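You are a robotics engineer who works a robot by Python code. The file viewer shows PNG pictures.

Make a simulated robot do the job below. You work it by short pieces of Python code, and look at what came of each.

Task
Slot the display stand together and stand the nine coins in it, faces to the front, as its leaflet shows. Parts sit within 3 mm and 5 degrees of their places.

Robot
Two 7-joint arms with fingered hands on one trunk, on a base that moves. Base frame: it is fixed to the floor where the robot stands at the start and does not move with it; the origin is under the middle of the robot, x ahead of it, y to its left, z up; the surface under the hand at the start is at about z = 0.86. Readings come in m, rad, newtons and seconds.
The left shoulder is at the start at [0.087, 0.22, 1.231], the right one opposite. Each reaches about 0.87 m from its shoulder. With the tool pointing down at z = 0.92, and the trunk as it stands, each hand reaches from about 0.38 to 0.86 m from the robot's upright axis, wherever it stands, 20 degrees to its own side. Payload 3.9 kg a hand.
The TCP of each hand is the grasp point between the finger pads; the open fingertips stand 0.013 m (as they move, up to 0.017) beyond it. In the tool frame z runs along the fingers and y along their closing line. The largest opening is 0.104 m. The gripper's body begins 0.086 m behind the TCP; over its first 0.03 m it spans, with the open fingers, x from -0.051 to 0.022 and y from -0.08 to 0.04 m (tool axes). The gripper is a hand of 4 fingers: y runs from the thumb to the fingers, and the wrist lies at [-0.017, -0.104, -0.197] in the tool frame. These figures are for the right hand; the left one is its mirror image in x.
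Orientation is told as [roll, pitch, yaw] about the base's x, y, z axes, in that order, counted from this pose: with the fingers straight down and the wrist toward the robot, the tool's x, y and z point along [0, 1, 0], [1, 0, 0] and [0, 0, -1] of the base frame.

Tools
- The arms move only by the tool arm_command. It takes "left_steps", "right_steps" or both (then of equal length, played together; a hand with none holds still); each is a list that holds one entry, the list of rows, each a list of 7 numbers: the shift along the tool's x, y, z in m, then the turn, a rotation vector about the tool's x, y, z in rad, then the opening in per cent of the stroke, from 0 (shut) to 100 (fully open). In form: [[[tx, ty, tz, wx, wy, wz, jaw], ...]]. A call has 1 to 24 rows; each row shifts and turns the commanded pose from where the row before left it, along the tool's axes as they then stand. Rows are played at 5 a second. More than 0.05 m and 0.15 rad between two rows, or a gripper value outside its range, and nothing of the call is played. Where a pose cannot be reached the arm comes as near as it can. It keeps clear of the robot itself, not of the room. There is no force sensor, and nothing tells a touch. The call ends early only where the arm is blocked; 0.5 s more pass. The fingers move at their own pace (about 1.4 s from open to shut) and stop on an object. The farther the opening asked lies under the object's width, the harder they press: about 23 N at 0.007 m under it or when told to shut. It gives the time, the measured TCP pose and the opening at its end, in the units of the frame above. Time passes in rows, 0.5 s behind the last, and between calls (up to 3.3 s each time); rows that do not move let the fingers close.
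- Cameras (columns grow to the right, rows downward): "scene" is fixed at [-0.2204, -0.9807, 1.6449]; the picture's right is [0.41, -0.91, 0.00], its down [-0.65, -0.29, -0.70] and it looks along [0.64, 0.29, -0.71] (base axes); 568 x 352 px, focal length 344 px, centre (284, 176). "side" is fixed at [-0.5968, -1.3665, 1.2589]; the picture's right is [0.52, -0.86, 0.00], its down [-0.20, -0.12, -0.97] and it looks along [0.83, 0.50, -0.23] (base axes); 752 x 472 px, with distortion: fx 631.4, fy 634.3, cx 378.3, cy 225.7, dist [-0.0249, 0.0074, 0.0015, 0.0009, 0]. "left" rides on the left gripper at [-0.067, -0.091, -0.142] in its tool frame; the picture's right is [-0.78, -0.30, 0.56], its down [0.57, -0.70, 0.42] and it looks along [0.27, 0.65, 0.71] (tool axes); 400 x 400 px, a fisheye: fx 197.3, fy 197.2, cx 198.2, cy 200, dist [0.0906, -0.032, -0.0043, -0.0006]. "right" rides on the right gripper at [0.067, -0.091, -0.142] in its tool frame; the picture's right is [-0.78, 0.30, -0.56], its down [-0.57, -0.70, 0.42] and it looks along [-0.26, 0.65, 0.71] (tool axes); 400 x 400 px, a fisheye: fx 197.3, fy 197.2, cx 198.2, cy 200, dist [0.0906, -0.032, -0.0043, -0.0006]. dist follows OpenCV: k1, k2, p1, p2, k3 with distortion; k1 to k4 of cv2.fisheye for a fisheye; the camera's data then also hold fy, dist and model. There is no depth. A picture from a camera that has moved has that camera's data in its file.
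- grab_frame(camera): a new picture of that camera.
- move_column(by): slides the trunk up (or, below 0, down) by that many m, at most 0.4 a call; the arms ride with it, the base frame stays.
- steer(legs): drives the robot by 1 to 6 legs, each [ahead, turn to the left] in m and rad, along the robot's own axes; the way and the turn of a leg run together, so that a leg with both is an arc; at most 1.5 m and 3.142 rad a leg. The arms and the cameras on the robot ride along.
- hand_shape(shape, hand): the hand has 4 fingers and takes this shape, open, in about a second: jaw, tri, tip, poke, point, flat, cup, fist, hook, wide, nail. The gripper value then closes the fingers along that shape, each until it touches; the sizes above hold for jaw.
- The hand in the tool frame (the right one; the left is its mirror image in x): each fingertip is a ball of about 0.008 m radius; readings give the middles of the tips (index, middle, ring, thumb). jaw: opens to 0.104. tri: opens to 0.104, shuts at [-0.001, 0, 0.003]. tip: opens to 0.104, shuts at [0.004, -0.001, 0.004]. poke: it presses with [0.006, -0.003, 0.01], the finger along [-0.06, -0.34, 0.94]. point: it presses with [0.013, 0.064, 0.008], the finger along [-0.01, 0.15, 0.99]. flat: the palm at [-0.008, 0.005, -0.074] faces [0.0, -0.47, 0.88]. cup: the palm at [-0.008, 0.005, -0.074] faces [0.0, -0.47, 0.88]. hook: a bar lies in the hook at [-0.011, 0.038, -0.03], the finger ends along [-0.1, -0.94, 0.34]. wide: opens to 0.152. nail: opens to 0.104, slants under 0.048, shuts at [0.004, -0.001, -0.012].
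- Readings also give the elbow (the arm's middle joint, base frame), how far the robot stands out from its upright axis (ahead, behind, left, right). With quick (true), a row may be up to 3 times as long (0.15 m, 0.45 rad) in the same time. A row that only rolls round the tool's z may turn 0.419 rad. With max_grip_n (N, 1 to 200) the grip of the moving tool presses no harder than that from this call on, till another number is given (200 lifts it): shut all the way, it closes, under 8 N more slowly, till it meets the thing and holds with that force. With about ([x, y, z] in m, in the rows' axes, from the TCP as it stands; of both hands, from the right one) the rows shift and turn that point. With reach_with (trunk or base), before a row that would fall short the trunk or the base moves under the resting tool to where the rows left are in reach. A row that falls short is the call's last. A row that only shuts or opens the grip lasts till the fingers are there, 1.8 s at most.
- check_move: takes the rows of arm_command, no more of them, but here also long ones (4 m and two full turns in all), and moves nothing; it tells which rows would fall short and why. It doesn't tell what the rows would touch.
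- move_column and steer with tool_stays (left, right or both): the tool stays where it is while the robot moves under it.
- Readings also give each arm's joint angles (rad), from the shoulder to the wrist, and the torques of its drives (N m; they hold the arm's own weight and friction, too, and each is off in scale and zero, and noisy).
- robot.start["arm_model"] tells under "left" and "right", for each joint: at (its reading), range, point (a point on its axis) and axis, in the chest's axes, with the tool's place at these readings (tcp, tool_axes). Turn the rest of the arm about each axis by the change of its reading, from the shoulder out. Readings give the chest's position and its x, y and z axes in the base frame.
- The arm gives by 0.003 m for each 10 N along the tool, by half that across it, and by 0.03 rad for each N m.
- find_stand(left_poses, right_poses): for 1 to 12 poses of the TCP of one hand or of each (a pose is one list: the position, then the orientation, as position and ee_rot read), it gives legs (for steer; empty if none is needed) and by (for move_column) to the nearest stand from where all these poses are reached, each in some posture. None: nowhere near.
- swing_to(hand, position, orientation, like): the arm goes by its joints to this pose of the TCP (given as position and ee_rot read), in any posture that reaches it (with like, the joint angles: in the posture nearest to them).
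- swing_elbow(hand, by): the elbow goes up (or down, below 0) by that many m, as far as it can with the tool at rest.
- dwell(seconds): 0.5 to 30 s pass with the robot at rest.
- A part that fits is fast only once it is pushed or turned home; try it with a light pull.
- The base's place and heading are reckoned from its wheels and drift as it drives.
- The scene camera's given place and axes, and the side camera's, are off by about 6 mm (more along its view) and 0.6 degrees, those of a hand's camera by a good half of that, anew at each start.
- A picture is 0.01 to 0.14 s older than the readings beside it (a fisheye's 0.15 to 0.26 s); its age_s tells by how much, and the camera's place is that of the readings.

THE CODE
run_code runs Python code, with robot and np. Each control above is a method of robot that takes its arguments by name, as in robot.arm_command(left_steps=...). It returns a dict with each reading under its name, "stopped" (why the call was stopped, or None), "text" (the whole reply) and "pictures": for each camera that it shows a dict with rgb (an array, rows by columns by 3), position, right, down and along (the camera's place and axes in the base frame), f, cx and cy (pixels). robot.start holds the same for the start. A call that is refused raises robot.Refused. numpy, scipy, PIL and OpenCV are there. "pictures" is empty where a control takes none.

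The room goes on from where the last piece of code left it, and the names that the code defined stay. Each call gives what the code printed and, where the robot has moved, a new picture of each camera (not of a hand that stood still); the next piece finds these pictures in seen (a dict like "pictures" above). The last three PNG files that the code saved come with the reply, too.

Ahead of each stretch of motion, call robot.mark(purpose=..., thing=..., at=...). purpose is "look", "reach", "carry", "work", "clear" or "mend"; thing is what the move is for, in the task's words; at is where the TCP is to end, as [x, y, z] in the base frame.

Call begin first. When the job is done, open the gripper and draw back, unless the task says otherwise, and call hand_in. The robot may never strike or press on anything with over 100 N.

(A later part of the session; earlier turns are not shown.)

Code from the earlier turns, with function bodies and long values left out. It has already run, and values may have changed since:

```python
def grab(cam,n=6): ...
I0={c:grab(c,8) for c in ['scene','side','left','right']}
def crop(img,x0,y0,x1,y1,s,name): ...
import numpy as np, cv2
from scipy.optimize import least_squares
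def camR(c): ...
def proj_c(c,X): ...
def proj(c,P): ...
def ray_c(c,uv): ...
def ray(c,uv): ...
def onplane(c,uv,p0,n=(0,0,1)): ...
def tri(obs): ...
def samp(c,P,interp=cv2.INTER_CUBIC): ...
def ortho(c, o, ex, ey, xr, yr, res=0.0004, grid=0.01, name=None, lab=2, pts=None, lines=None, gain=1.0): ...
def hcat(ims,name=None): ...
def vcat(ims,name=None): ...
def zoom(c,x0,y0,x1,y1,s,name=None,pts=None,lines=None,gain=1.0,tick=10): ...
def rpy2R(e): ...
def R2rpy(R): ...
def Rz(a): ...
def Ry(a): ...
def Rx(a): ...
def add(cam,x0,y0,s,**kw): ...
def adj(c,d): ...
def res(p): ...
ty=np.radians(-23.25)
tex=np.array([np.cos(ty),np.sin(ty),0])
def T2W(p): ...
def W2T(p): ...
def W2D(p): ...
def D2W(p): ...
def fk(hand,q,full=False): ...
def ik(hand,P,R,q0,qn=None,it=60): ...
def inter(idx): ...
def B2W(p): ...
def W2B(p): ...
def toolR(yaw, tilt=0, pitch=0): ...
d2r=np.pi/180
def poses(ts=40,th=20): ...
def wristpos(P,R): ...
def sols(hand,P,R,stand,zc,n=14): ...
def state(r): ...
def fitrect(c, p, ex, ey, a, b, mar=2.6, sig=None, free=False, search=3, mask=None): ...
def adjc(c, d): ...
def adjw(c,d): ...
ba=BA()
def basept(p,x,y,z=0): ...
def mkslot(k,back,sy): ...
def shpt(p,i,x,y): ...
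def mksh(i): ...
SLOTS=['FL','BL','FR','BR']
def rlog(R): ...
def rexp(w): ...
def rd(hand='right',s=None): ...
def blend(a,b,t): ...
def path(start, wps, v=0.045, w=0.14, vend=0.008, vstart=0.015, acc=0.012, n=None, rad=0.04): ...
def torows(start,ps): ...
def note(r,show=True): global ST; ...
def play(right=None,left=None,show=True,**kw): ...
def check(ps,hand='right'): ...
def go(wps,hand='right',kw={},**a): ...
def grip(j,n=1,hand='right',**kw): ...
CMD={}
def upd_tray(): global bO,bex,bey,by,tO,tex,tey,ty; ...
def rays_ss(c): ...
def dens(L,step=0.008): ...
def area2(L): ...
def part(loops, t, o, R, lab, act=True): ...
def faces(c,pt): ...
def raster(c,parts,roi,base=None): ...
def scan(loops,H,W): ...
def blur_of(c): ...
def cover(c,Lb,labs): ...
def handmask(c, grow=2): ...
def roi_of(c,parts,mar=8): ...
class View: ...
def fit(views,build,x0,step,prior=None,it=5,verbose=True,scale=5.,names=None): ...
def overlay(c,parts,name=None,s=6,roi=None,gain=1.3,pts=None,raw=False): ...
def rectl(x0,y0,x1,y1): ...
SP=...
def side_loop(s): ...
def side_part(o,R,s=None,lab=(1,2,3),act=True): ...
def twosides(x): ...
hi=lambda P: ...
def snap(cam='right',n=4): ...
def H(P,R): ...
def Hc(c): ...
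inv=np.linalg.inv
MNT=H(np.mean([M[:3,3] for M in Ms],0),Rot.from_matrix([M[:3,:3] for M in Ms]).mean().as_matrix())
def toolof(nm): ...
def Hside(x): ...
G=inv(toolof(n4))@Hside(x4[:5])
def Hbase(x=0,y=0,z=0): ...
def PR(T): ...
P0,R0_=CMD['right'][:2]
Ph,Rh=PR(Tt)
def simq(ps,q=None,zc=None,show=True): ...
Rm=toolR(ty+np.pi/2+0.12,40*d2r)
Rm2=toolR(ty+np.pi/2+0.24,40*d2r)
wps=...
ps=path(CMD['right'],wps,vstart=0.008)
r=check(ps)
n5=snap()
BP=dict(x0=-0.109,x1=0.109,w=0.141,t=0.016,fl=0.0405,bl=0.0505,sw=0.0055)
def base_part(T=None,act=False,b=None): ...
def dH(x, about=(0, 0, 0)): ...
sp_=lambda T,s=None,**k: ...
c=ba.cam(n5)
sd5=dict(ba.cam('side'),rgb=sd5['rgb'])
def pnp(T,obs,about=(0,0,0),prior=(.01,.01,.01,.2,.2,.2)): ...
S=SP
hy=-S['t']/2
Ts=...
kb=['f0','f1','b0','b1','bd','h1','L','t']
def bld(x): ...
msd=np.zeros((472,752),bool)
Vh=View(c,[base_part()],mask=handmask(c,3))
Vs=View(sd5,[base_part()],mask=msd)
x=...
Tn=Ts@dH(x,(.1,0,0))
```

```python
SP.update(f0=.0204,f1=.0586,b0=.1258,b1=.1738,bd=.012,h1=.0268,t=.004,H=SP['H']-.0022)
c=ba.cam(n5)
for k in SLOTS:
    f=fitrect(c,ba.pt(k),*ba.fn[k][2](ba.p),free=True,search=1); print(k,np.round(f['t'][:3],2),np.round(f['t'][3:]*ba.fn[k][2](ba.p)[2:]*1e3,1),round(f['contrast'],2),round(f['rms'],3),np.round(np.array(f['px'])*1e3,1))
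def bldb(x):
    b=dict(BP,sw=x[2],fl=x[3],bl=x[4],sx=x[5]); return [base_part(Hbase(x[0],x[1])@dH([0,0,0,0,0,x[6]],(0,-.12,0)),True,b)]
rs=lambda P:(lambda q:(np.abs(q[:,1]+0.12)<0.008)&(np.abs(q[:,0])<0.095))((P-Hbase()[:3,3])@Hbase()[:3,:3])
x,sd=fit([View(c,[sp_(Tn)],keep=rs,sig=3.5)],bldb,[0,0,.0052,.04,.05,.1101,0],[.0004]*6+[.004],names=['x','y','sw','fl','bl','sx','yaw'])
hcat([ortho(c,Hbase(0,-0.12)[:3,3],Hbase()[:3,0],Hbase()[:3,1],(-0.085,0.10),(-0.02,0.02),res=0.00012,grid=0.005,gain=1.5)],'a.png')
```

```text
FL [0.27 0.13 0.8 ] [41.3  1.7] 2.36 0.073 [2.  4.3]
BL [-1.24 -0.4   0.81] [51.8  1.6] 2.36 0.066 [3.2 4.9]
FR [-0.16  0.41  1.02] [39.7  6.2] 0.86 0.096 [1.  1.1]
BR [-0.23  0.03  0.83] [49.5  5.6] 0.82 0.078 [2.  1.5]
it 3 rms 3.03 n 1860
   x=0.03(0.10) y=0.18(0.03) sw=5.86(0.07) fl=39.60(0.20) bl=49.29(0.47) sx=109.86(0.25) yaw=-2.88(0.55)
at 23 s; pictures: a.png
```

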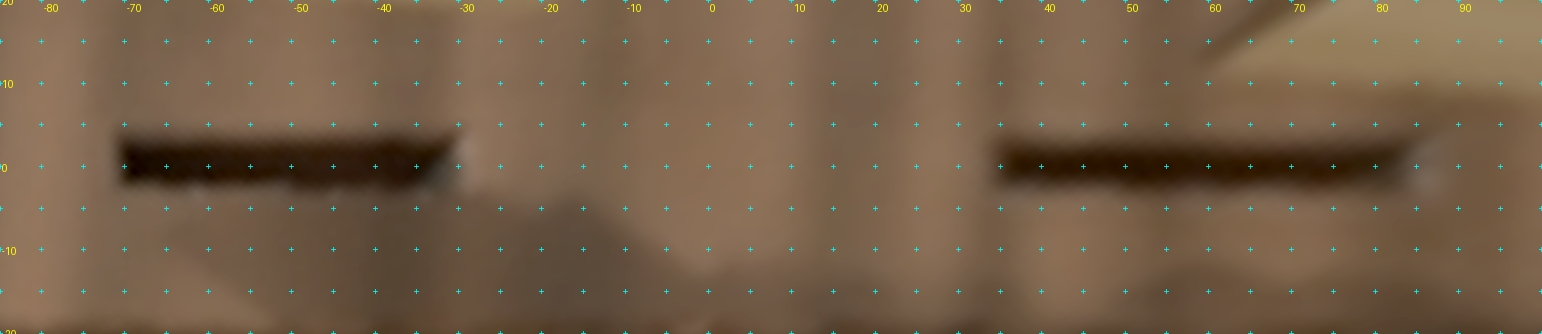

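```python
BP.update(sw=0.006,fl=0.040,bl=0.050)
def HC(): return H(*CMD['right'][:2])
def moveto_part(Tnow,Ttar,jaw=None,via=(),**a):
    D=lambda T:PR(T@inv(Tnow)@HC()); j=CMD['right'][2] if jaw is None else jaw
    return path(CMD['right'],[D(T)+(j,) for T in list(via)+[Ttar]],**a)
def rel(T,ref=None):
    M=inv(Hbase() if ref is None else ref)@T; return np.round(np.r_[M[:3,3],rlog(M[:3,:3])]*1e3,2)
SX0=-0.0906
Ttar=Hbase(SX0,-0.1198,0.017)
ps=moveto_part(Tn,Ttar,v=0.012,w=0.04,vstart=0.006,vend=0.004); print(len(ps)); check(ps)
robot.mark(purpose='carry',thing='side panel',at=list(ps[-1][0]))
G=inv(toolof(n5))@Tn
play(right=ps)
```

```text
3
right 3 rows: every row is in reach
right fingertips at the last pose, as now bent (base frame): [[0.335, -0.966, 0.935], [0.349, -0.966, 0.946], [0.361, -0.967, 0.961], [0.341, -0.982, 0.941]]
right t 24.9 pos [ 0.3382 -0.9739  0.9418] rpy [-0.682, 0.025, 1.608] w 0.0 | off mm [0.2 0.8 0.2] mrad [-1.9 -2.6 -2.3]
   q [-0.075, 1.833, -1.599, 0.925, 0.658, 1.642, -0.403] elbow [0.1599, -0.7761, 1.2687] chest 1.2216 tau [0.29, 21.8, 1.43, -4.25, 0.79, 0.82, 0.18]
   tips [[0.0072, 0.0076, 0.0045], [-0.0111, 0.0073, 0.0041], [-0.0298, 0.0051, -0.0004], [-0.0001, -0.0079, 0.0026]]
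at 25 s; pictures: scene, right, side
```

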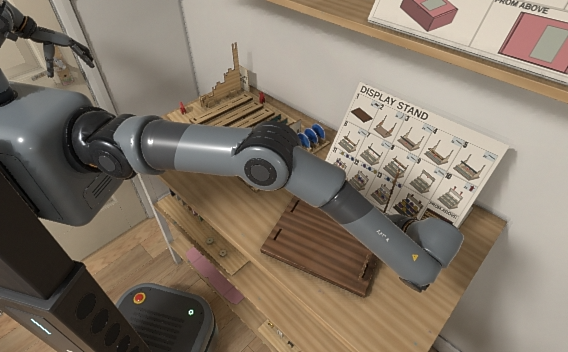

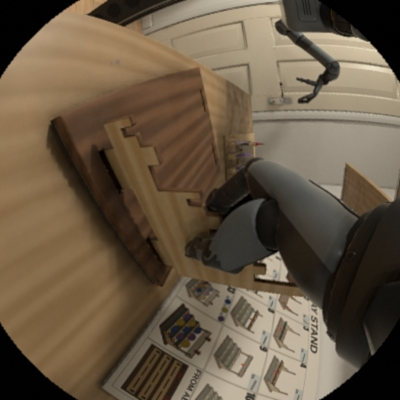

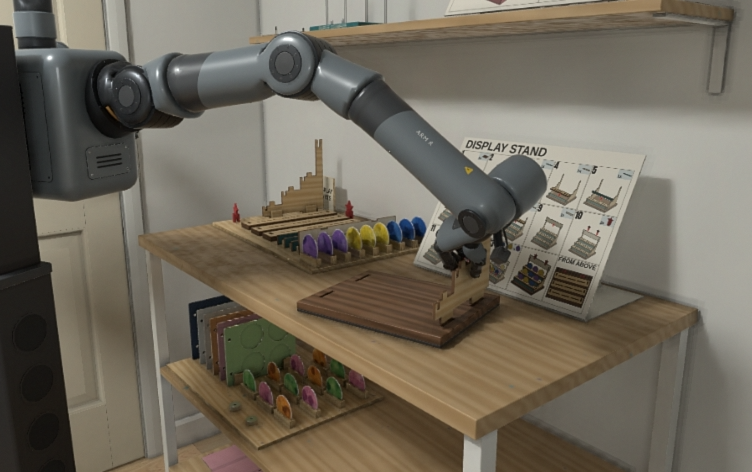

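```python
lib6=r'''
def fit2(views,build,x0,step,prior,it=5,verbose=True,scale=5.,names=None):
    # as fit, but a view with .cs (6 sigmas) also gets a camera correction; its static parts count as features
    n0=len(x0); x=list(x0); step=list(np.ones(n0)*step); prior=list(np.ones(n0)*prior); own=[]
    for v in views:
        v.c0=getattr(v,'c0',v.c); v.cs=getattr(v,'cs',None)
        if v.cs is not None: own.append(np.arange(len(x),len(x)+6)); x+=[0]*6; step+=[.0004]*3+[.002]*3; prior+=list(v.cs)
        else: own.append(np.arange(0))
    x=np.array(x,float); step=np.array(step); prior=np.array(prior); x00=x.copy(); N=len(x)
    def setc(v,o,x):
        if len(o):
            d=x[o].copy(); piv=getattr(v,'piv',np.zeros(3)); d[:3]+=piv-rexp(d[3:])@piv; v.c=adjc(v.c0,d)
    def fv(v,o,x):
        setc(v,o,x); return v.res(build(x[:n0])+getattr(v,'feat',[]))*v.w
    for k in range(it):
        Hm=np.zeros((N,N)); b=np.zeros(N); R_=[]
        for v,o in zip(views,own):
            setc(v,o,x); v.prep(build(x[:n0])+getattr(v,'feat',[])); r=fv(v,o,x); w=np.repeat(1/(1+(r**2).mean(1)/scale**2),3); r=r.ravel()
            idx=np.r_[np.arange(n0),o].astype(int); E=np.eye(N)*step
            J=np.stack([(fv(v,o,x+E[i])-fv(v,o,x-E[i])).ravel()/2 for i in idx],1)
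            Hm[np.ix_(idx,idx)]+=J.T@(J*w[:,None]); b[idx]+=J.T@(w*r); R_.append(((w*r*r).sum(),w.sum()))
        n=sum(a for a,_ in R_)/sum(a for _,a in R_)*25
        pw=(step/prior)**2; Hm=Hm/n+np.diag(pw); b=b/n+pw*(x-x00)/step; dx=-np.linalg.solve(Hm,b)*step
        cost=lambda x:sum(np.log1p((fv(v,o,x)**2).mean(1)/scale**2).sum() for v,o in zip(views,own))*scale**2*3/n+(((x-x00)/prior)**2).sum()
        al=(0.4,1,2,3.5); a=al[int(np.argmin([cost(x+a*dx) for a in al]))]; x=x+a*dx
        if np.abs(a*dx/step).max()<0.15: break
    for v,o in zip(views,own): setc(v,o,x)
    sd=np.sqrt(np.diag(np.linalg.inv(Hm)))*step
    if verbose:
        print('it',k+1,'rms',[round(float((a/b)**.5),1) for a,b in R_],' '.join('%s%.2f(%.2f)'%((names[i]+'=') if names else '',x[i]*1e3,sd[i]*1e3) for i in range(n0)))
        for o in own:
            if len(o): print('   cam',np.round(x[o]*1e3,1))
    return x[:n0],sd[:n0]
def hview(nm,feat,keep=None,static=(),extra=None,sig=2.6):
    c=ba.cam(nm); m=handmask(c,3)
    v=View(c,static,mask=m if extra is None else m|extra,keep=keep,sig=sig); v.feat=[dict(p,act=True) for p in feat]; v.cs=[.0007]*3+[.0025]*3
    v.piv=inv(MNT)[:3,3]; return v
def toolv(v):
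    d=ba.p['right']; return Hc(v.c)@inv(MNT@H(d[:3],rexp(d[3:])))
def inb(P): T=Hbase(); return (P-T[:3,3])@T[:3,:3]
def nobaseedge(P): q=inb(P); return (q[:,2]>0.001)|((np.abs(q[:,1])<0.13)&(np.abs(q[:,0])<0.095))
def fixed(cam,n=5): return dict(ba.cam(cam),rgb=grab(cam,n)['rgb'])
def boxmask(c,*B):
    m=np.zeros(c['rgb'].shape[:2],bool)
    for x0,y0,x1,y1 in B: m[y0:y1,x0:x1]=True
    return m
'''
open('lib6.py','w').write(lib6); exec(lib6)
n6=snap(); sd6=fixed('side')
Ts=toolof(n6)@G; print('pred',rel(Ts))
vh=hview(n6,[base_part()],keep=nobaseedge); vs=View(sd6,[base_part()],mask=boxmask(sd6,(0,0,752,266),(468,0,486,281),(435,0,462,273)))
x,sd=fit2([vh,vs],lambda x:[sp_(Ts@dH(x,(.1,0,0)))],np.zeros(6),[.0004]*3+[.003]*3,[.003]*3+[.03]*3)
Tn=Ts@dH(x,(.1,0,0)); print('fit',rel(Tn),'tab ends',inb(np.array([(Tn@[a,0,-.012,1])[:3] for a in(.0204,.1738)]))*1e3)
overlay(vh.c,[sp_(Tn),base_part(act=True)],'a.png',s=7,roi=(80,105,240,290))
overlay(sd6,[sp_(Tn),base_part(act=True)],'c.png',s=10,roi=(410,235,520,350))
```

```text
pred [ -88.9  -117.8    15.55    2.25   -2.01   -2.05]
it 5 rms [3.1, 3.4] -0.96(0.16) -0.14(0.11) -0.34(0.14) 1.59(1.01) -1.00(0.99) -0.72(1.06)
   cam [-0.7 -0.7 -0.9  1.7 -0.9  0.8]
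fit [ -89.86 -117.86   15.11    3.84   -3.01   -2.77] tab ends [[ -69.4247 -117.8731    3.1736]
 [  83.974  -118.2985    3.6349]]
at 25 s; pictures: a.png, c.png
```

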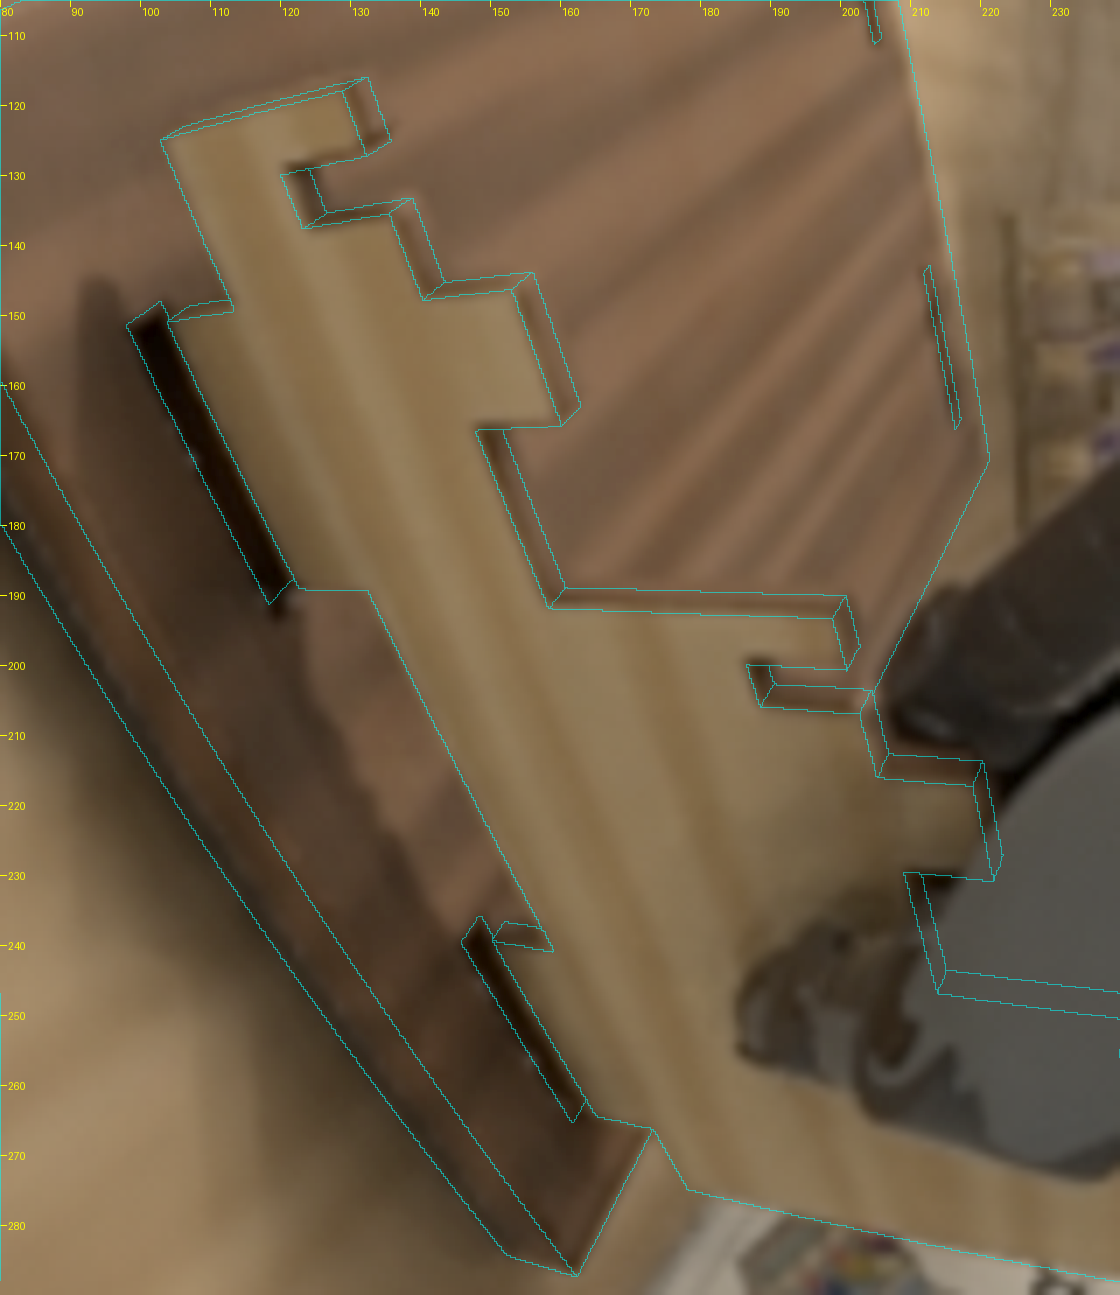

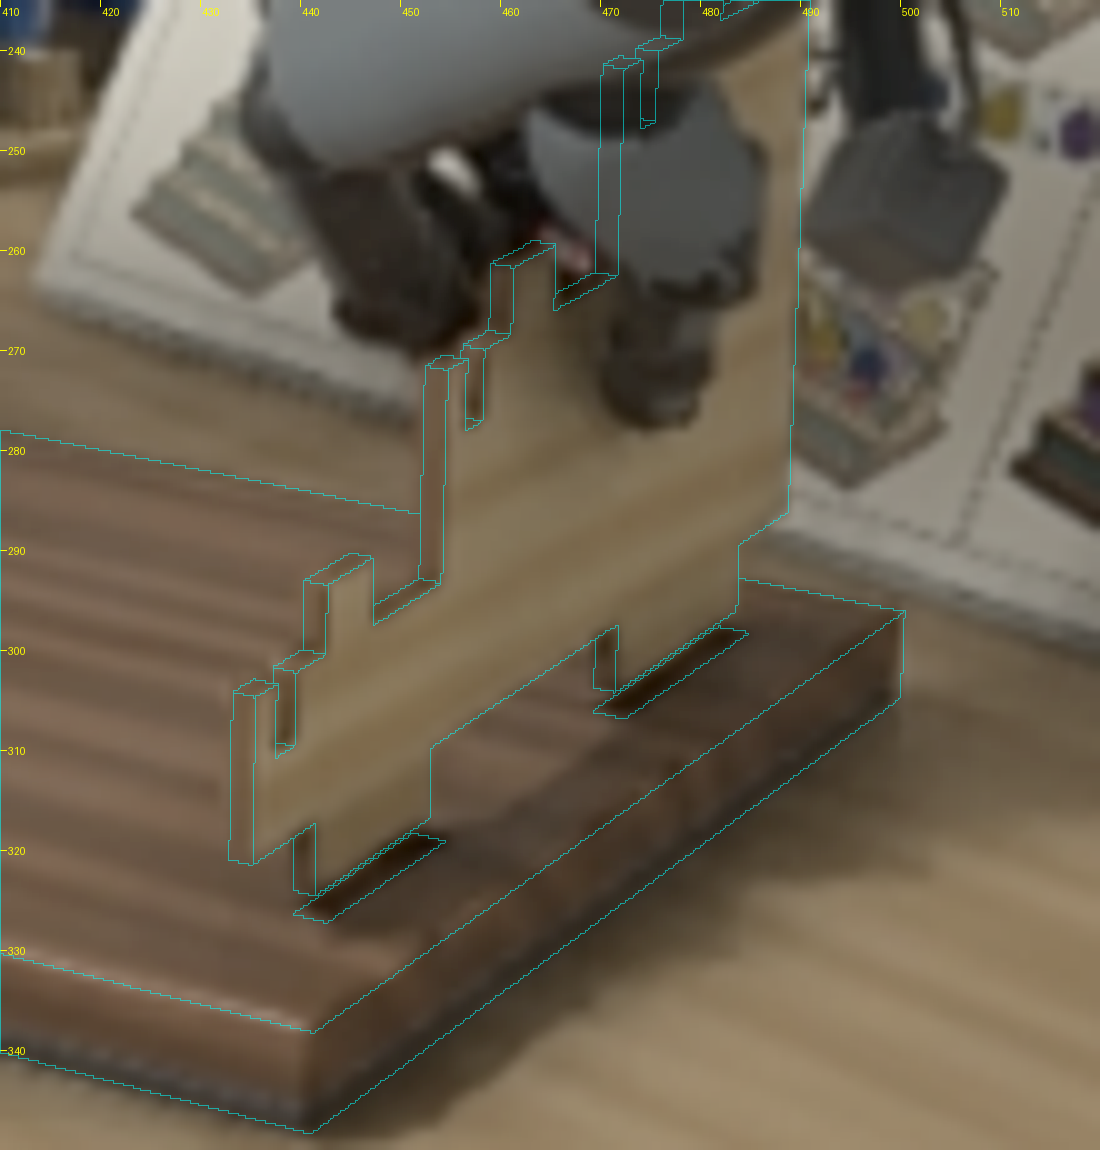

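```python
G=inv(toolv(vh))@Tn
ps=moveto_part(Tn,Hbase(SX0,-0.1199,0.0135),n=2)
play(right=ps)
def meas_side(mask,static=()):
    global vh,vs,Tn,G
    nm=snap(); s_=fixed('side'); Ts=toolof(nm)@G; print('pred',rel(Ts))
    vh=hview(nm,[base_part()],keep=nobaseedge,static=static); vs=View(s_,[base_part()]+list(static),mask=boxmask(s_,*mask))
    x,sd=fit2([vh,vs],lambda x:[sp_(Ts@dH(x,(.1,0,0)))],np.zeros(6),[.0004]*3+[.003]*3,[.003]*3+[.03]*3)
    Tn=Ts@dH(x,(.1,0,0)); print('fit',rel(Tn),'tab ends',np.round(inb(np.array([(Tn@[a,0,-.012,1])[:3] for a in(.0204,.1738)]))*1e3,1).tolist())
    G=inv(toolv(vh))@Tn
    hcat([overlay(vh.c,[sp_(Tn),base_part(act=True)],s=5,roi=(80,105,240,290)),zoom(vh.c,80,105,240,290,5,gain=1.4)],'a.png')
    return nm
meas_side([(0,0,752,267),(468,0,486,282),(435,0,462,274)])
```

```text
right t 25.5 pos [ 0.3388 -0.9755  0.9409] rpy [-0.682, 0.025, 1.608] w 0.0 | off mm [1.5 0.7 1.2] mrad [ 1.8 -5.8 -5.1]
   q [-0.075, 1.822, -1.599, 0.908, 0.66, 1.648, -0.4] elbow [0.1605, -0.7744, 1.2661] chest 1.2216 tau [-0.33, 21.44, 1.22, -4.4, 0.88, 0.79, 0.15]
   tips [[0.0072, 0.0076, 0.0045], [-0.0111, 0.0073, 0.0041], [-0.0298, 0.0051, -0.0004], [-0.0001, -0.0079, 0.0026]]
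pred [ -89.52 -119.19   13.79    5.76   -5.37   -2.36]
it 3 rms [3.2, 3.4] -0.33(0.15) -0.06(0.12) 0.77(0.14) 0.84(0.99) 2.41(1.00) -0.70(1.08)
   cam [ 0.6 -0.1 -0.5  1.1  0.6  2.5]
fit [ -89.86 -119.18   14.81    6.6    -2.96   -3.05] tab ends [[-69.4, -119.2, 2.9], [84.0, -119.6, 3.3]]
at 26 s; pictures: scene, side, a.png
```

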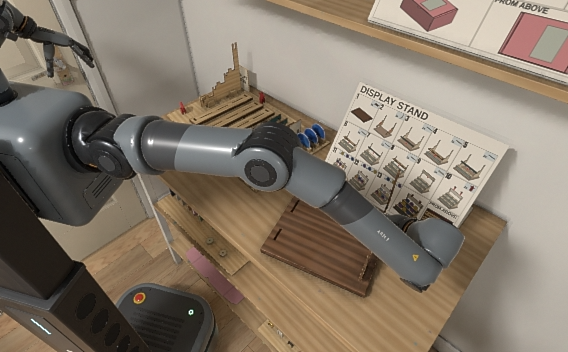

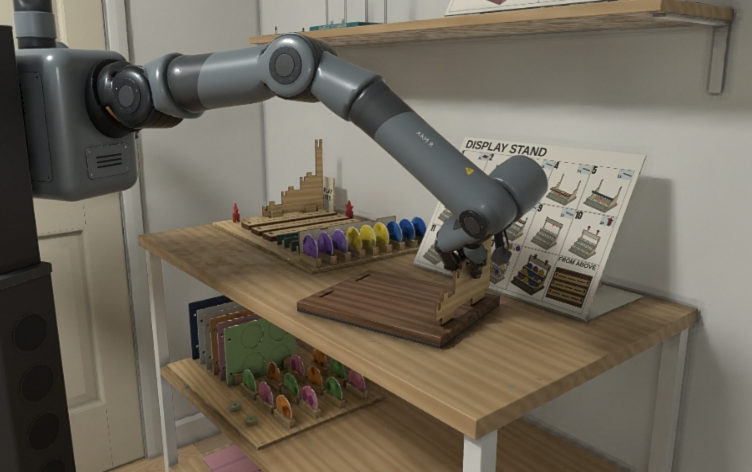

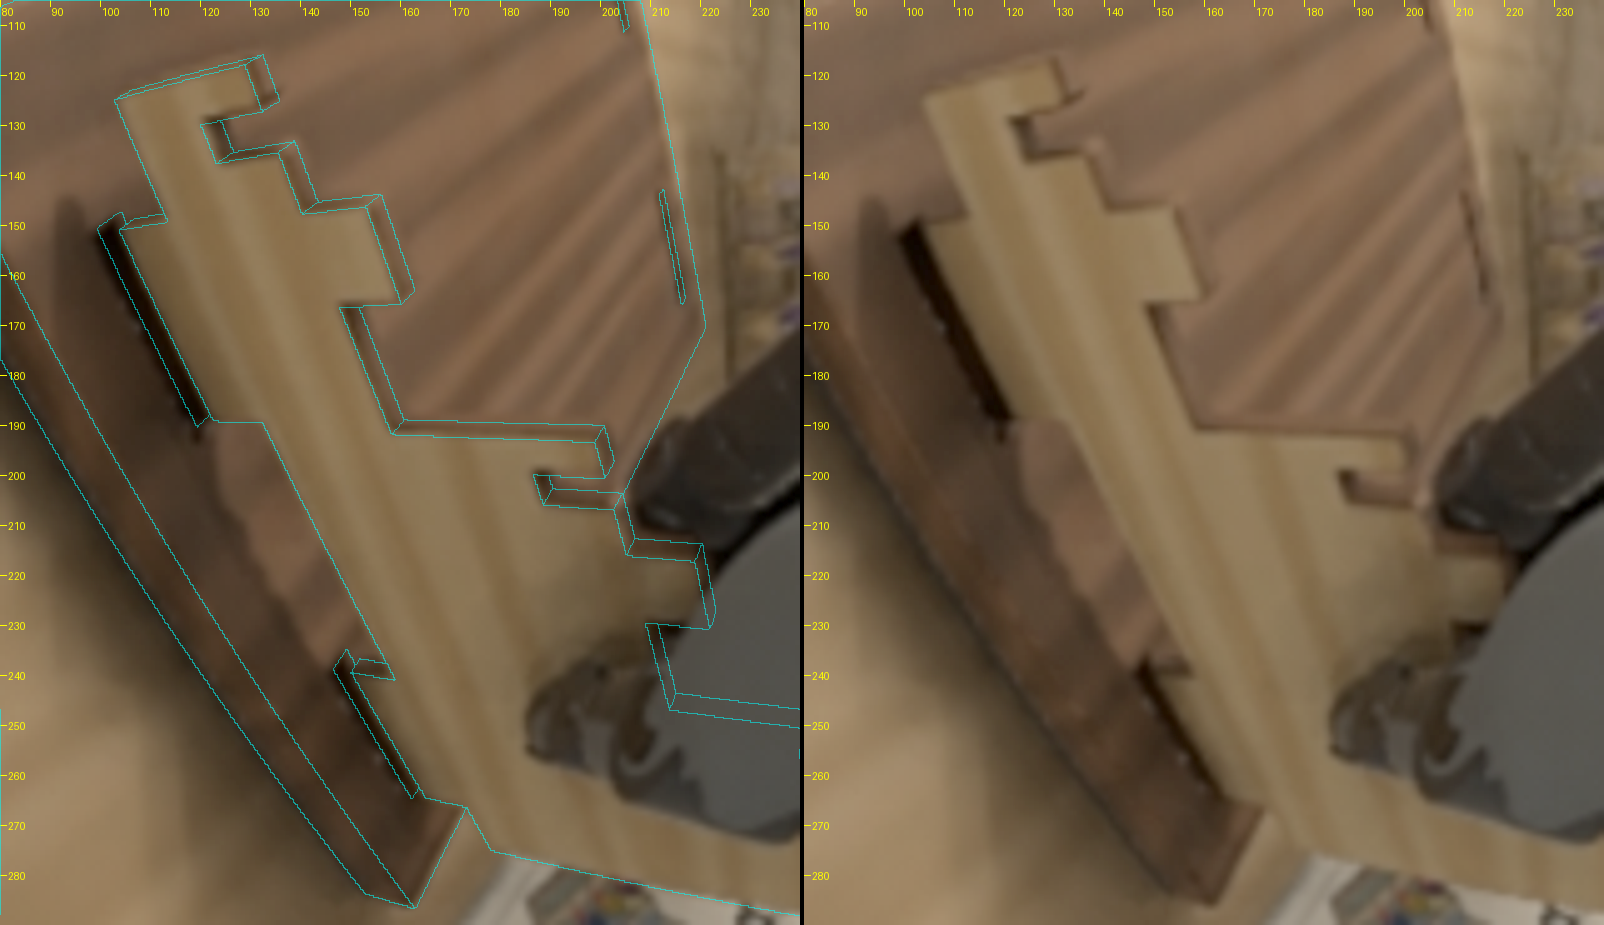

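```python
def shift(d,ref=None): 
    R=Hbase()[:3,:3] if ref is None else ref; return CMD['right'][0]+R@np.array(d)*1e-3
Rc=CMD['right'][1]
robot.mark(purpose='carry',thing='side panel',at=list(shift([-.6,-.4,-15])))
play(right=[(shift([-.6,-.4,-1]),Rc,0),(shift([-.6,-.4,-4]),Rc,0),(shift([-.6,-.4,-8]),Rc,0)])
meas_side([(0,0,752,272),(468,0,486,287),(435,0,462,279)])
```

```text
right t 26.7 pos [ 0.3377 -0.9775  0.9334] rpy [-0.674, 0.028, 1.608] w 0.0 | off mm [ 1.  -0.9  1.7] mrad [-1.5  2.1 -5.3]
   q [-0.073, 1.801, -1.597, 0.888, 0.653, 1.641, -0.396] elbow [0.1615, -0.7764, 1.2585] chest 1.2215 tau [-0.31, 21.79, 0.87, -4.42, 0.66, 0.77, 0.21]
   tips [[0.0072, 0.0076, 0.0045], [-0.0111, 0.0073, 0.0041], [-0.0298, 0.0051, -0.0004], [-0.0001, -0.0079, 0.0026]]
pred [ -89.25 -120.93    7.     -0.26   -0.93   -3.98]
it 5 rms [3.2, 3.3] -0.16(0.18) 0.25(0.12) 0.18(0.14) 3.76(1.13) -7.30(1.21) 5.10(1.18)
   cam [ 0.2 -0.5 -0.1  0.4 -1.7  1.2]
fit [ -89.41 -121.19    6.45    3.49   -8.24    1.11] tab ends [[-68.9, -121.1, -5.4], [84.5, -121.0, -4.1]]
at 27 s; pictures: scene, right, side, a.png
```

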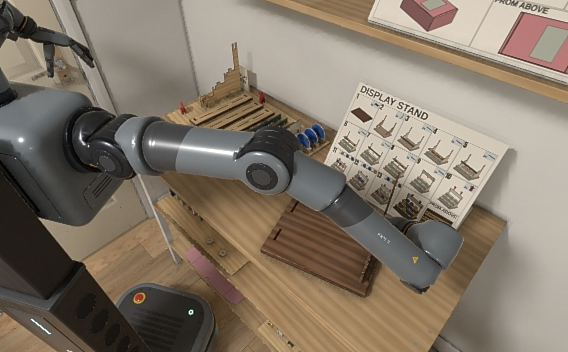

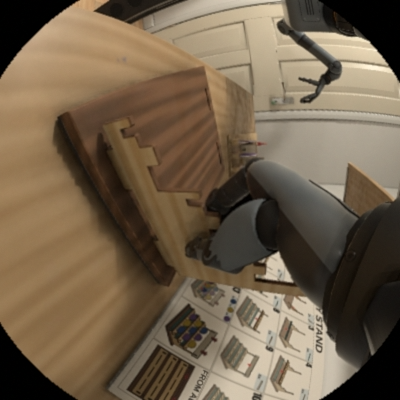

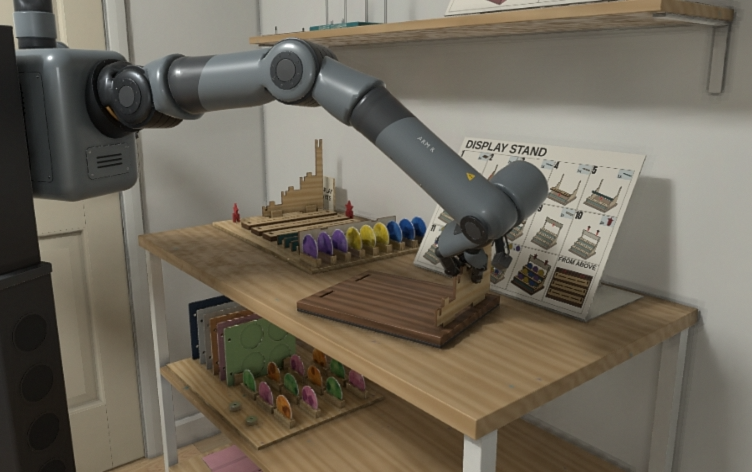

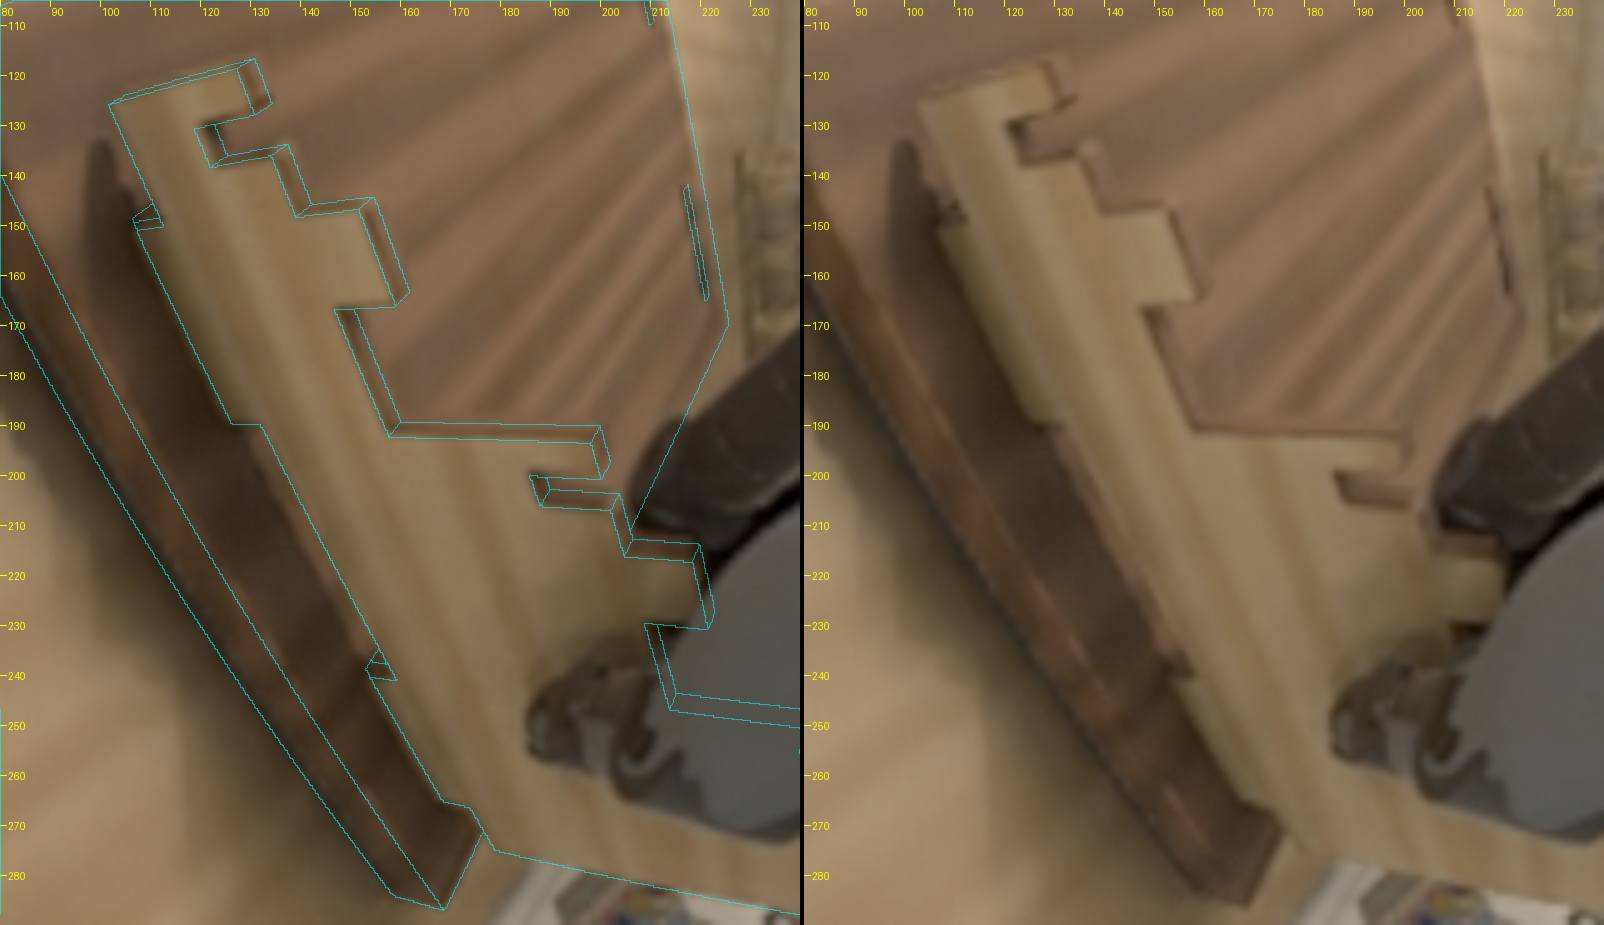

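```python
robot.mark(purpose='work',thing='side panel',at=list(shift([-.7,.8,-8.5])))
play(right=[(shift([-.4,.5,-3.5]),Rc,0),(shift([-.7,.8,-6.5]),Rc,0),(shift([-.7,.8,-8.5]),Rc,0)])
meas_side([(0,0,752,276),(468,0,486,291),(435,0,462,283)])
```

```text
right t 27.6 pos [ 0.339  -0.9747  0.9267] rpy [-0.677, 0.033, 1.609] w 0.0 | off mm [2.9 1.1 3.5] mrad [-6.4 -1.1 -4.2]
   q [-0.075, 1.789, -1.595, 0.888, 0.654, 1.628, -0.405] elbow [0.1628, -0.7759, 1.2564] chest 1.2222 tau [-3.16, 19.29, -0.98, -3.35, -0.29, 0.53, 0.33]
   tips [[0.0075, 0.0067, 0.0048], [-0.0111, 0.0073, 0.0041], [-0.0298, 0.0051, -0.0004], [-0.0007, -0.0079, 0.0032]]
pred [ -89.06 -120.01   -0.27    2.06  -11.03    2.85]
it 4 rms [3.1, 3.1] 1.26(0.18) 0.48(0.12) -0.46(0.13) 1.34(1.13) -3.03(1.25) -0.06(1.22)
   cam [-0.   0.4  0.6  1.6  3.  -0. ]
fit [ -87.79 -119.52   -1.02    3.41  -14.06    2.79] tab ends [[-67.2, -119.4, -12.7], [86.2, -119.0, -10.6]]
at 28 s; pictures: scene, right, side, a.png
```

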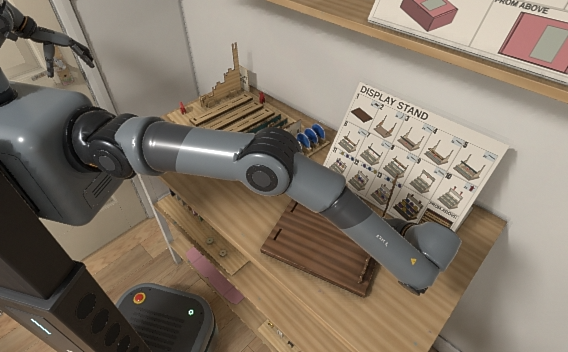

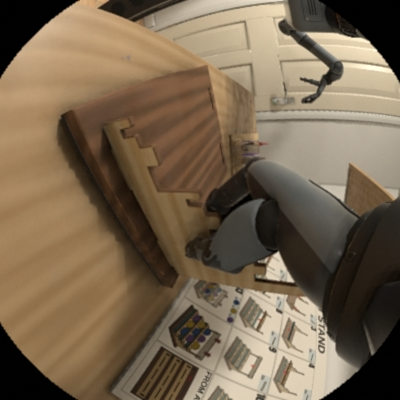

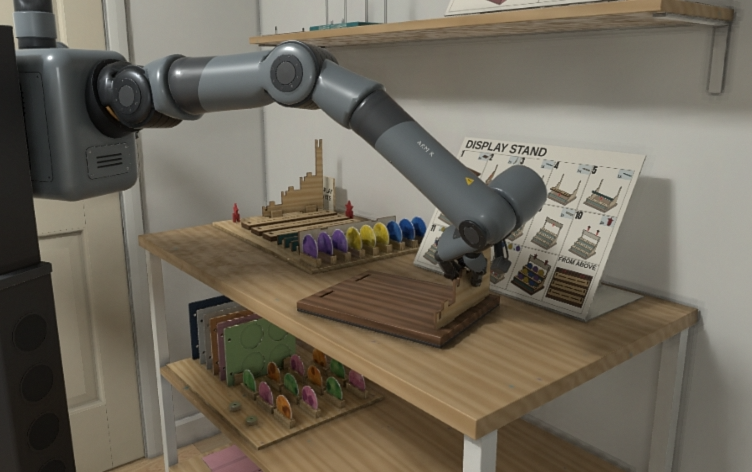

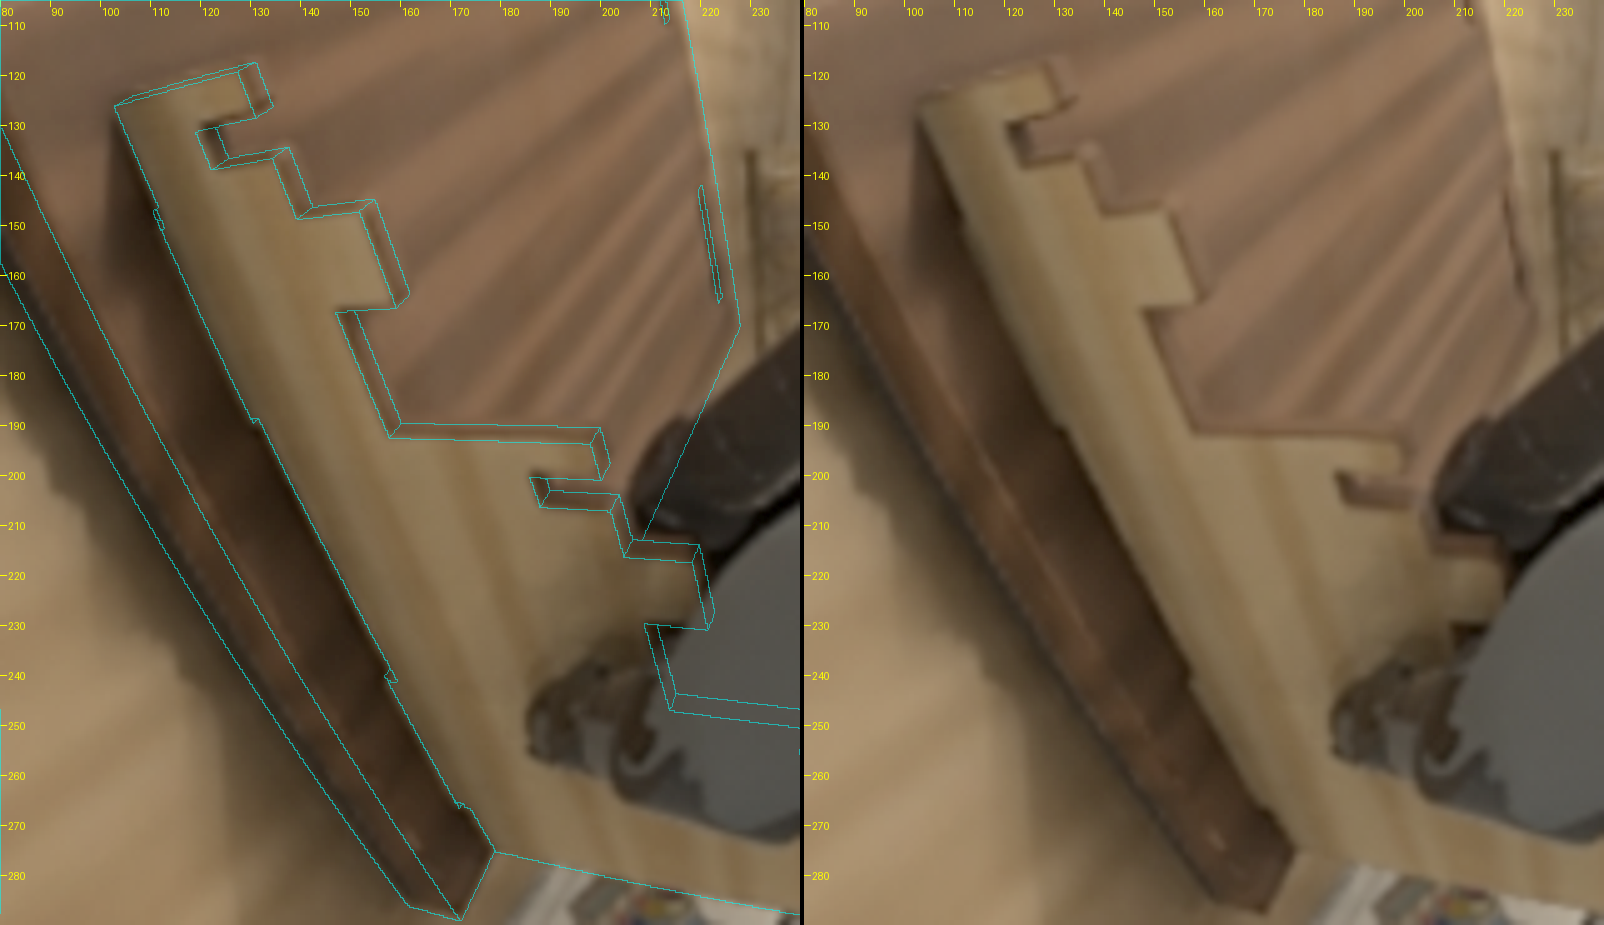

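```python
lib7=r'''
def hp(c):
    g=np.log(c['rgb'].astype(np.float32).mean(-1)+8); return cv2.GaussianBlur(g,(0,0),0.7)-cv2.GaussianBlur(g,(0,0),2.5)
from scipy.ndimage import map_coordinates
def base_moved(cur,ref=None,sel=None,verbose=True):
    # in-plane shift of the base plate since the reference pictures (x, y in mm, turn in mrad; plate axes)
    ref=ref or {k:I0[k]['rgb'] for k in cur}
    gx,gy=np.meshgrid(np.arange(-0.113,0.1131,0.0015),np.arange(-0.145,0.1451,0.0015)); Q=np.c_[gx.ravel(),gy.ravel(),np.zeros(gx.size)]
    if sel is not None: Q=Q[sel(Q)]
    T=Hbase(); D=[]
    for k,c in cur.items():
        uv=proj(c,Q@T[:3,:3].T+T[:3,3])-.5; D.append((c,hp(c),map_coordinates(hp(dict(rgb=ref[k])),uv.T[::-1],order=1)))
    def f(x):
        P=(Q@Rz(x[2]*1e-3).T+[x[0]*1e-3,x[1]*1e-3,0])@T[:3,:3].T+T[:3,3]
        return np.concatenate([map_coordinates(g,(proj(c,P)-.5).T[::-1],order=1)-r for c,g,r in D])
    s=least_squares(f,[.01,.01,.01],loss='cauchy',f_scale=0.015,diff_step=None,jac=lambda x:np.stack([(f(x+d)-f(x-d))/(2*np.abs(d).sum()) for d in np.diag([.3,.3,2.])],1))
    if verbose: print('base moved',list(cur),np.round(s.x,2))
    return s.x
'''
open('lib7.py','w').write(lib7); exec(lib7)
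cur={k:fixed(k) for k in('scene','side')}
base_moved(cur); base_moved({'side':cur['side']}); base_moved({'scene':cur['scene']})
d=np.clip(128+3*(cur['side']['rgb'].astype(float)-I0['side']['rgb']),0,255).astype(np.uint8)
vcat([zoom(dict(cur['side'],rgb=d),285,255,515,360,6),zoom(cur['side'],285,255,515,360,6,gain=1.4)],'a.png')
```

```text
base moved ['scene', 'side'] [-0.02  0.01 -0.43]
base moved ['side'] [ 0.01 -0.02 -0.89]
base moved ['scene'] [-0.04  0.02 -0.26]
at 28 s; pictures: a.png
```

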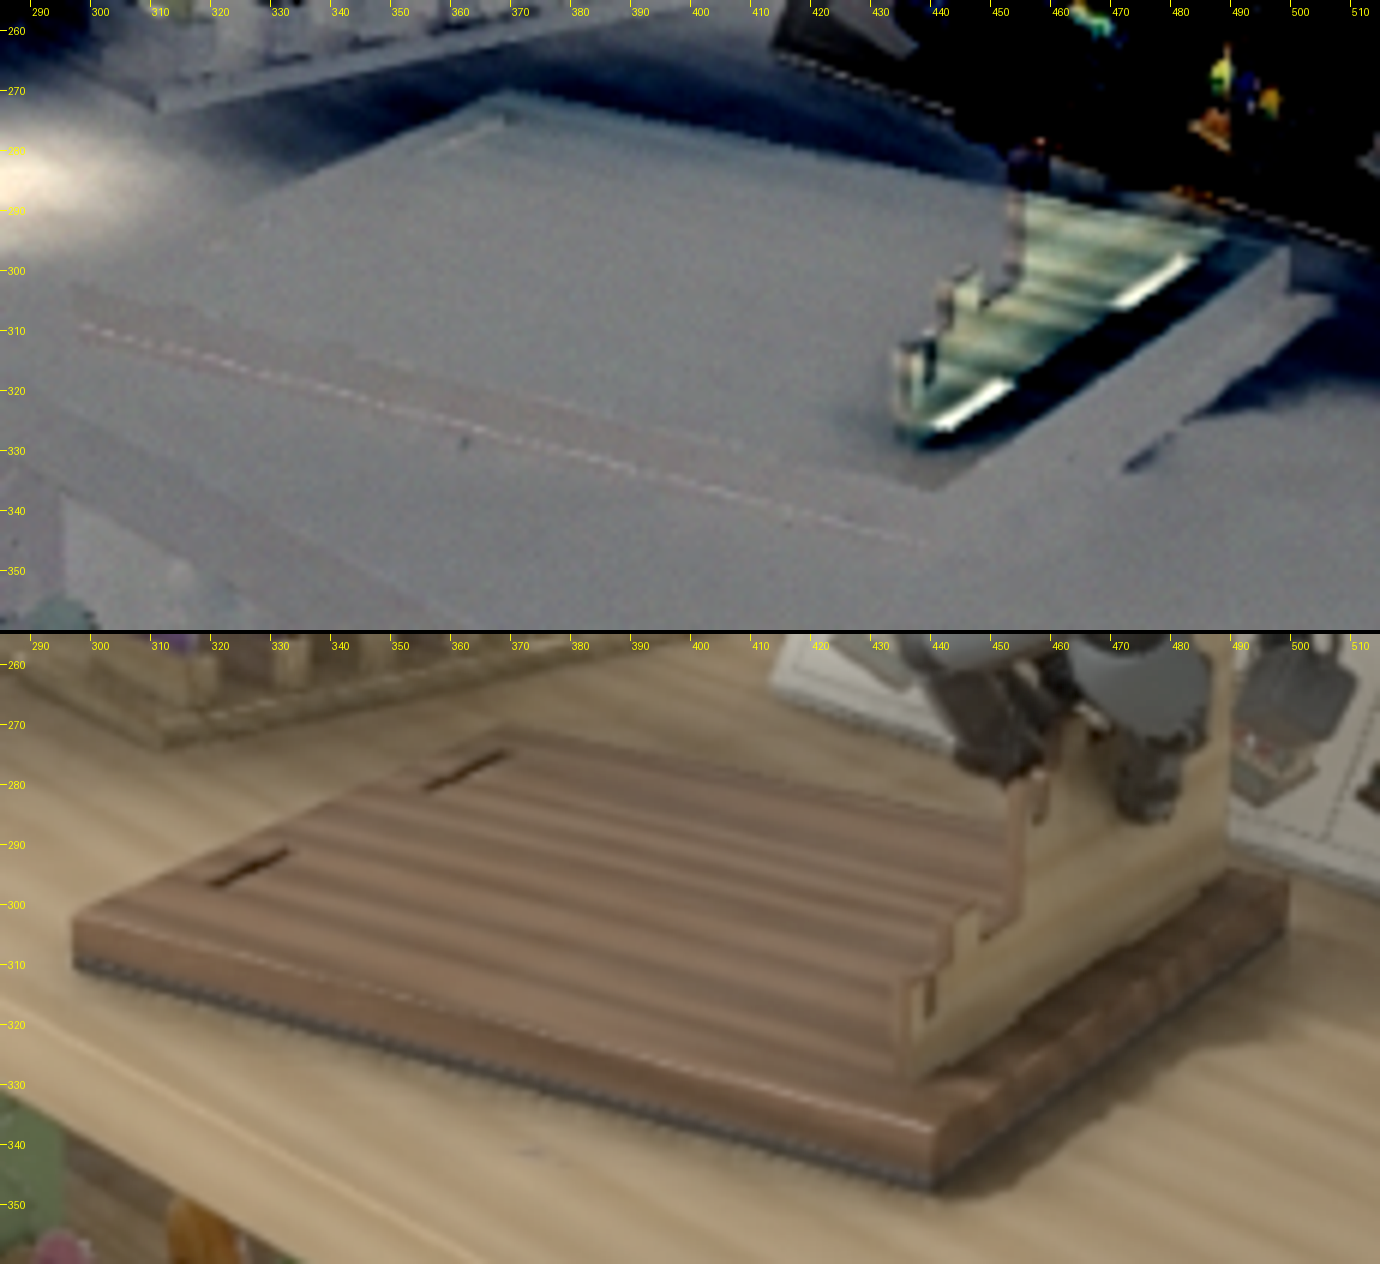

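```python
Tt=Hbase(-0.0893,-0.1198,0.0003)@H([0,0,0],Rx(0.003)@Ry(-0.002))
ps=moveto_part(Tn,Tt,n=2)
play(right=ps+[ps[-1]],show=False)
P1,R1,_=CMD['right']
back=P1-0.075*(Hbase()[:3,:3]@np.array([np.sin(40*d2r),0,-np.cos(40*d2r)]))
robot.mark(purpose='clear',thing='side panel',at=list(back))
ps=[(P1,R1,22)]+path((P1,R1,22),[(back,R1,24)],v=0.025,vstart=0.008)
play(right=ps)
```

```text
right t 30.9 pos [ 0.2869 -0.9721  0.9833] rpy [-0.664, 0.029, 1.612] w 0.0218 | off mm [-0.   1.6  2.8] mrad [-3.2 -0.1  1.2]
   q [-0.178, 1.979, -1.663, 1.08, 0.721, 1.721, -0.513] elbow [0.1592, -0.7639, 1.3107] chest 1.2212 tau [-1.3, 20.03, -0.37, -4.34, 0.64, 0.83, 0.2]
   tips [[0.0084, 0.02, 0.0042], [-0.0105, 0.02, 0.0035], [-0.0309, 0.02, -0.0002], [-0.0008, -0.0212, 0.0027]]
at 31 s; pictures: scene, right, side
```

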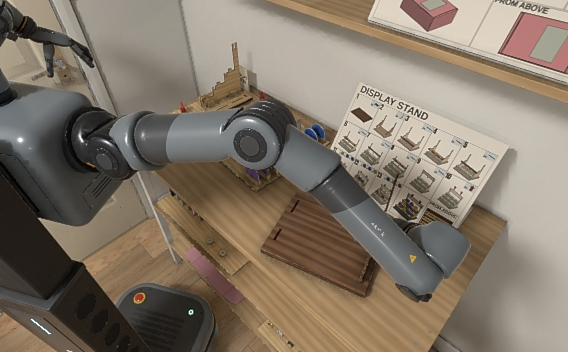

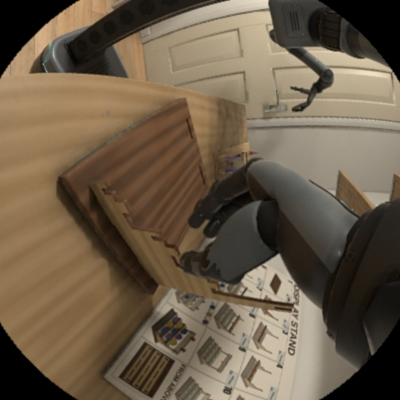

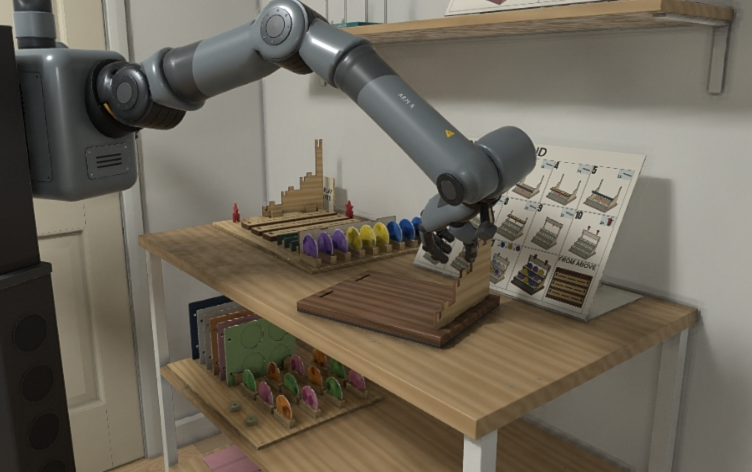

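```python
nm=snap(); s_=fixed('side'); sc_=fixed('scene'); Ts=Hbase(-0.0893,-0.12,0)
vh=hview(nm,[base_part()]); vs=View(s_,[base_part()],mask=boxmask(s_,(0,0,752,240),(415,0,480,278)))
x,sd=fit2([vh,vs],lambda x:[sp_(Ts@dH(x,(.1,0,0)))],np.zeros(6),[.0004]*3+[.003]*3,[.003]*3+[.05,.02,.02],it=7)
TR=Ts@dH(x,(.1,0,0)); print('fit',rel(TR))
overlay(vh.c,[sp_(TR),base_part(act=True)],'a.png',s=6,roi=(50,90,305,325))
overlay(s_,[sp_(TR),base_part(act=True)],'c.png',s=10,roi=(410,215,520,350))
```

```text
it 7 rms [3.2, 3.4] 0.98(0.24) 0.43(0.14) 0.07(0.18) 3.99(0.98) 1.76(1.78) 4.37(1.18)
   cam [-0.7  1.3  2.7  3.1 -0.7  1.5]
fit [ -88.32 -120.01    0.24    3.99    1.76    4.37]
at 31 s; pictures: a.png, c.png
```

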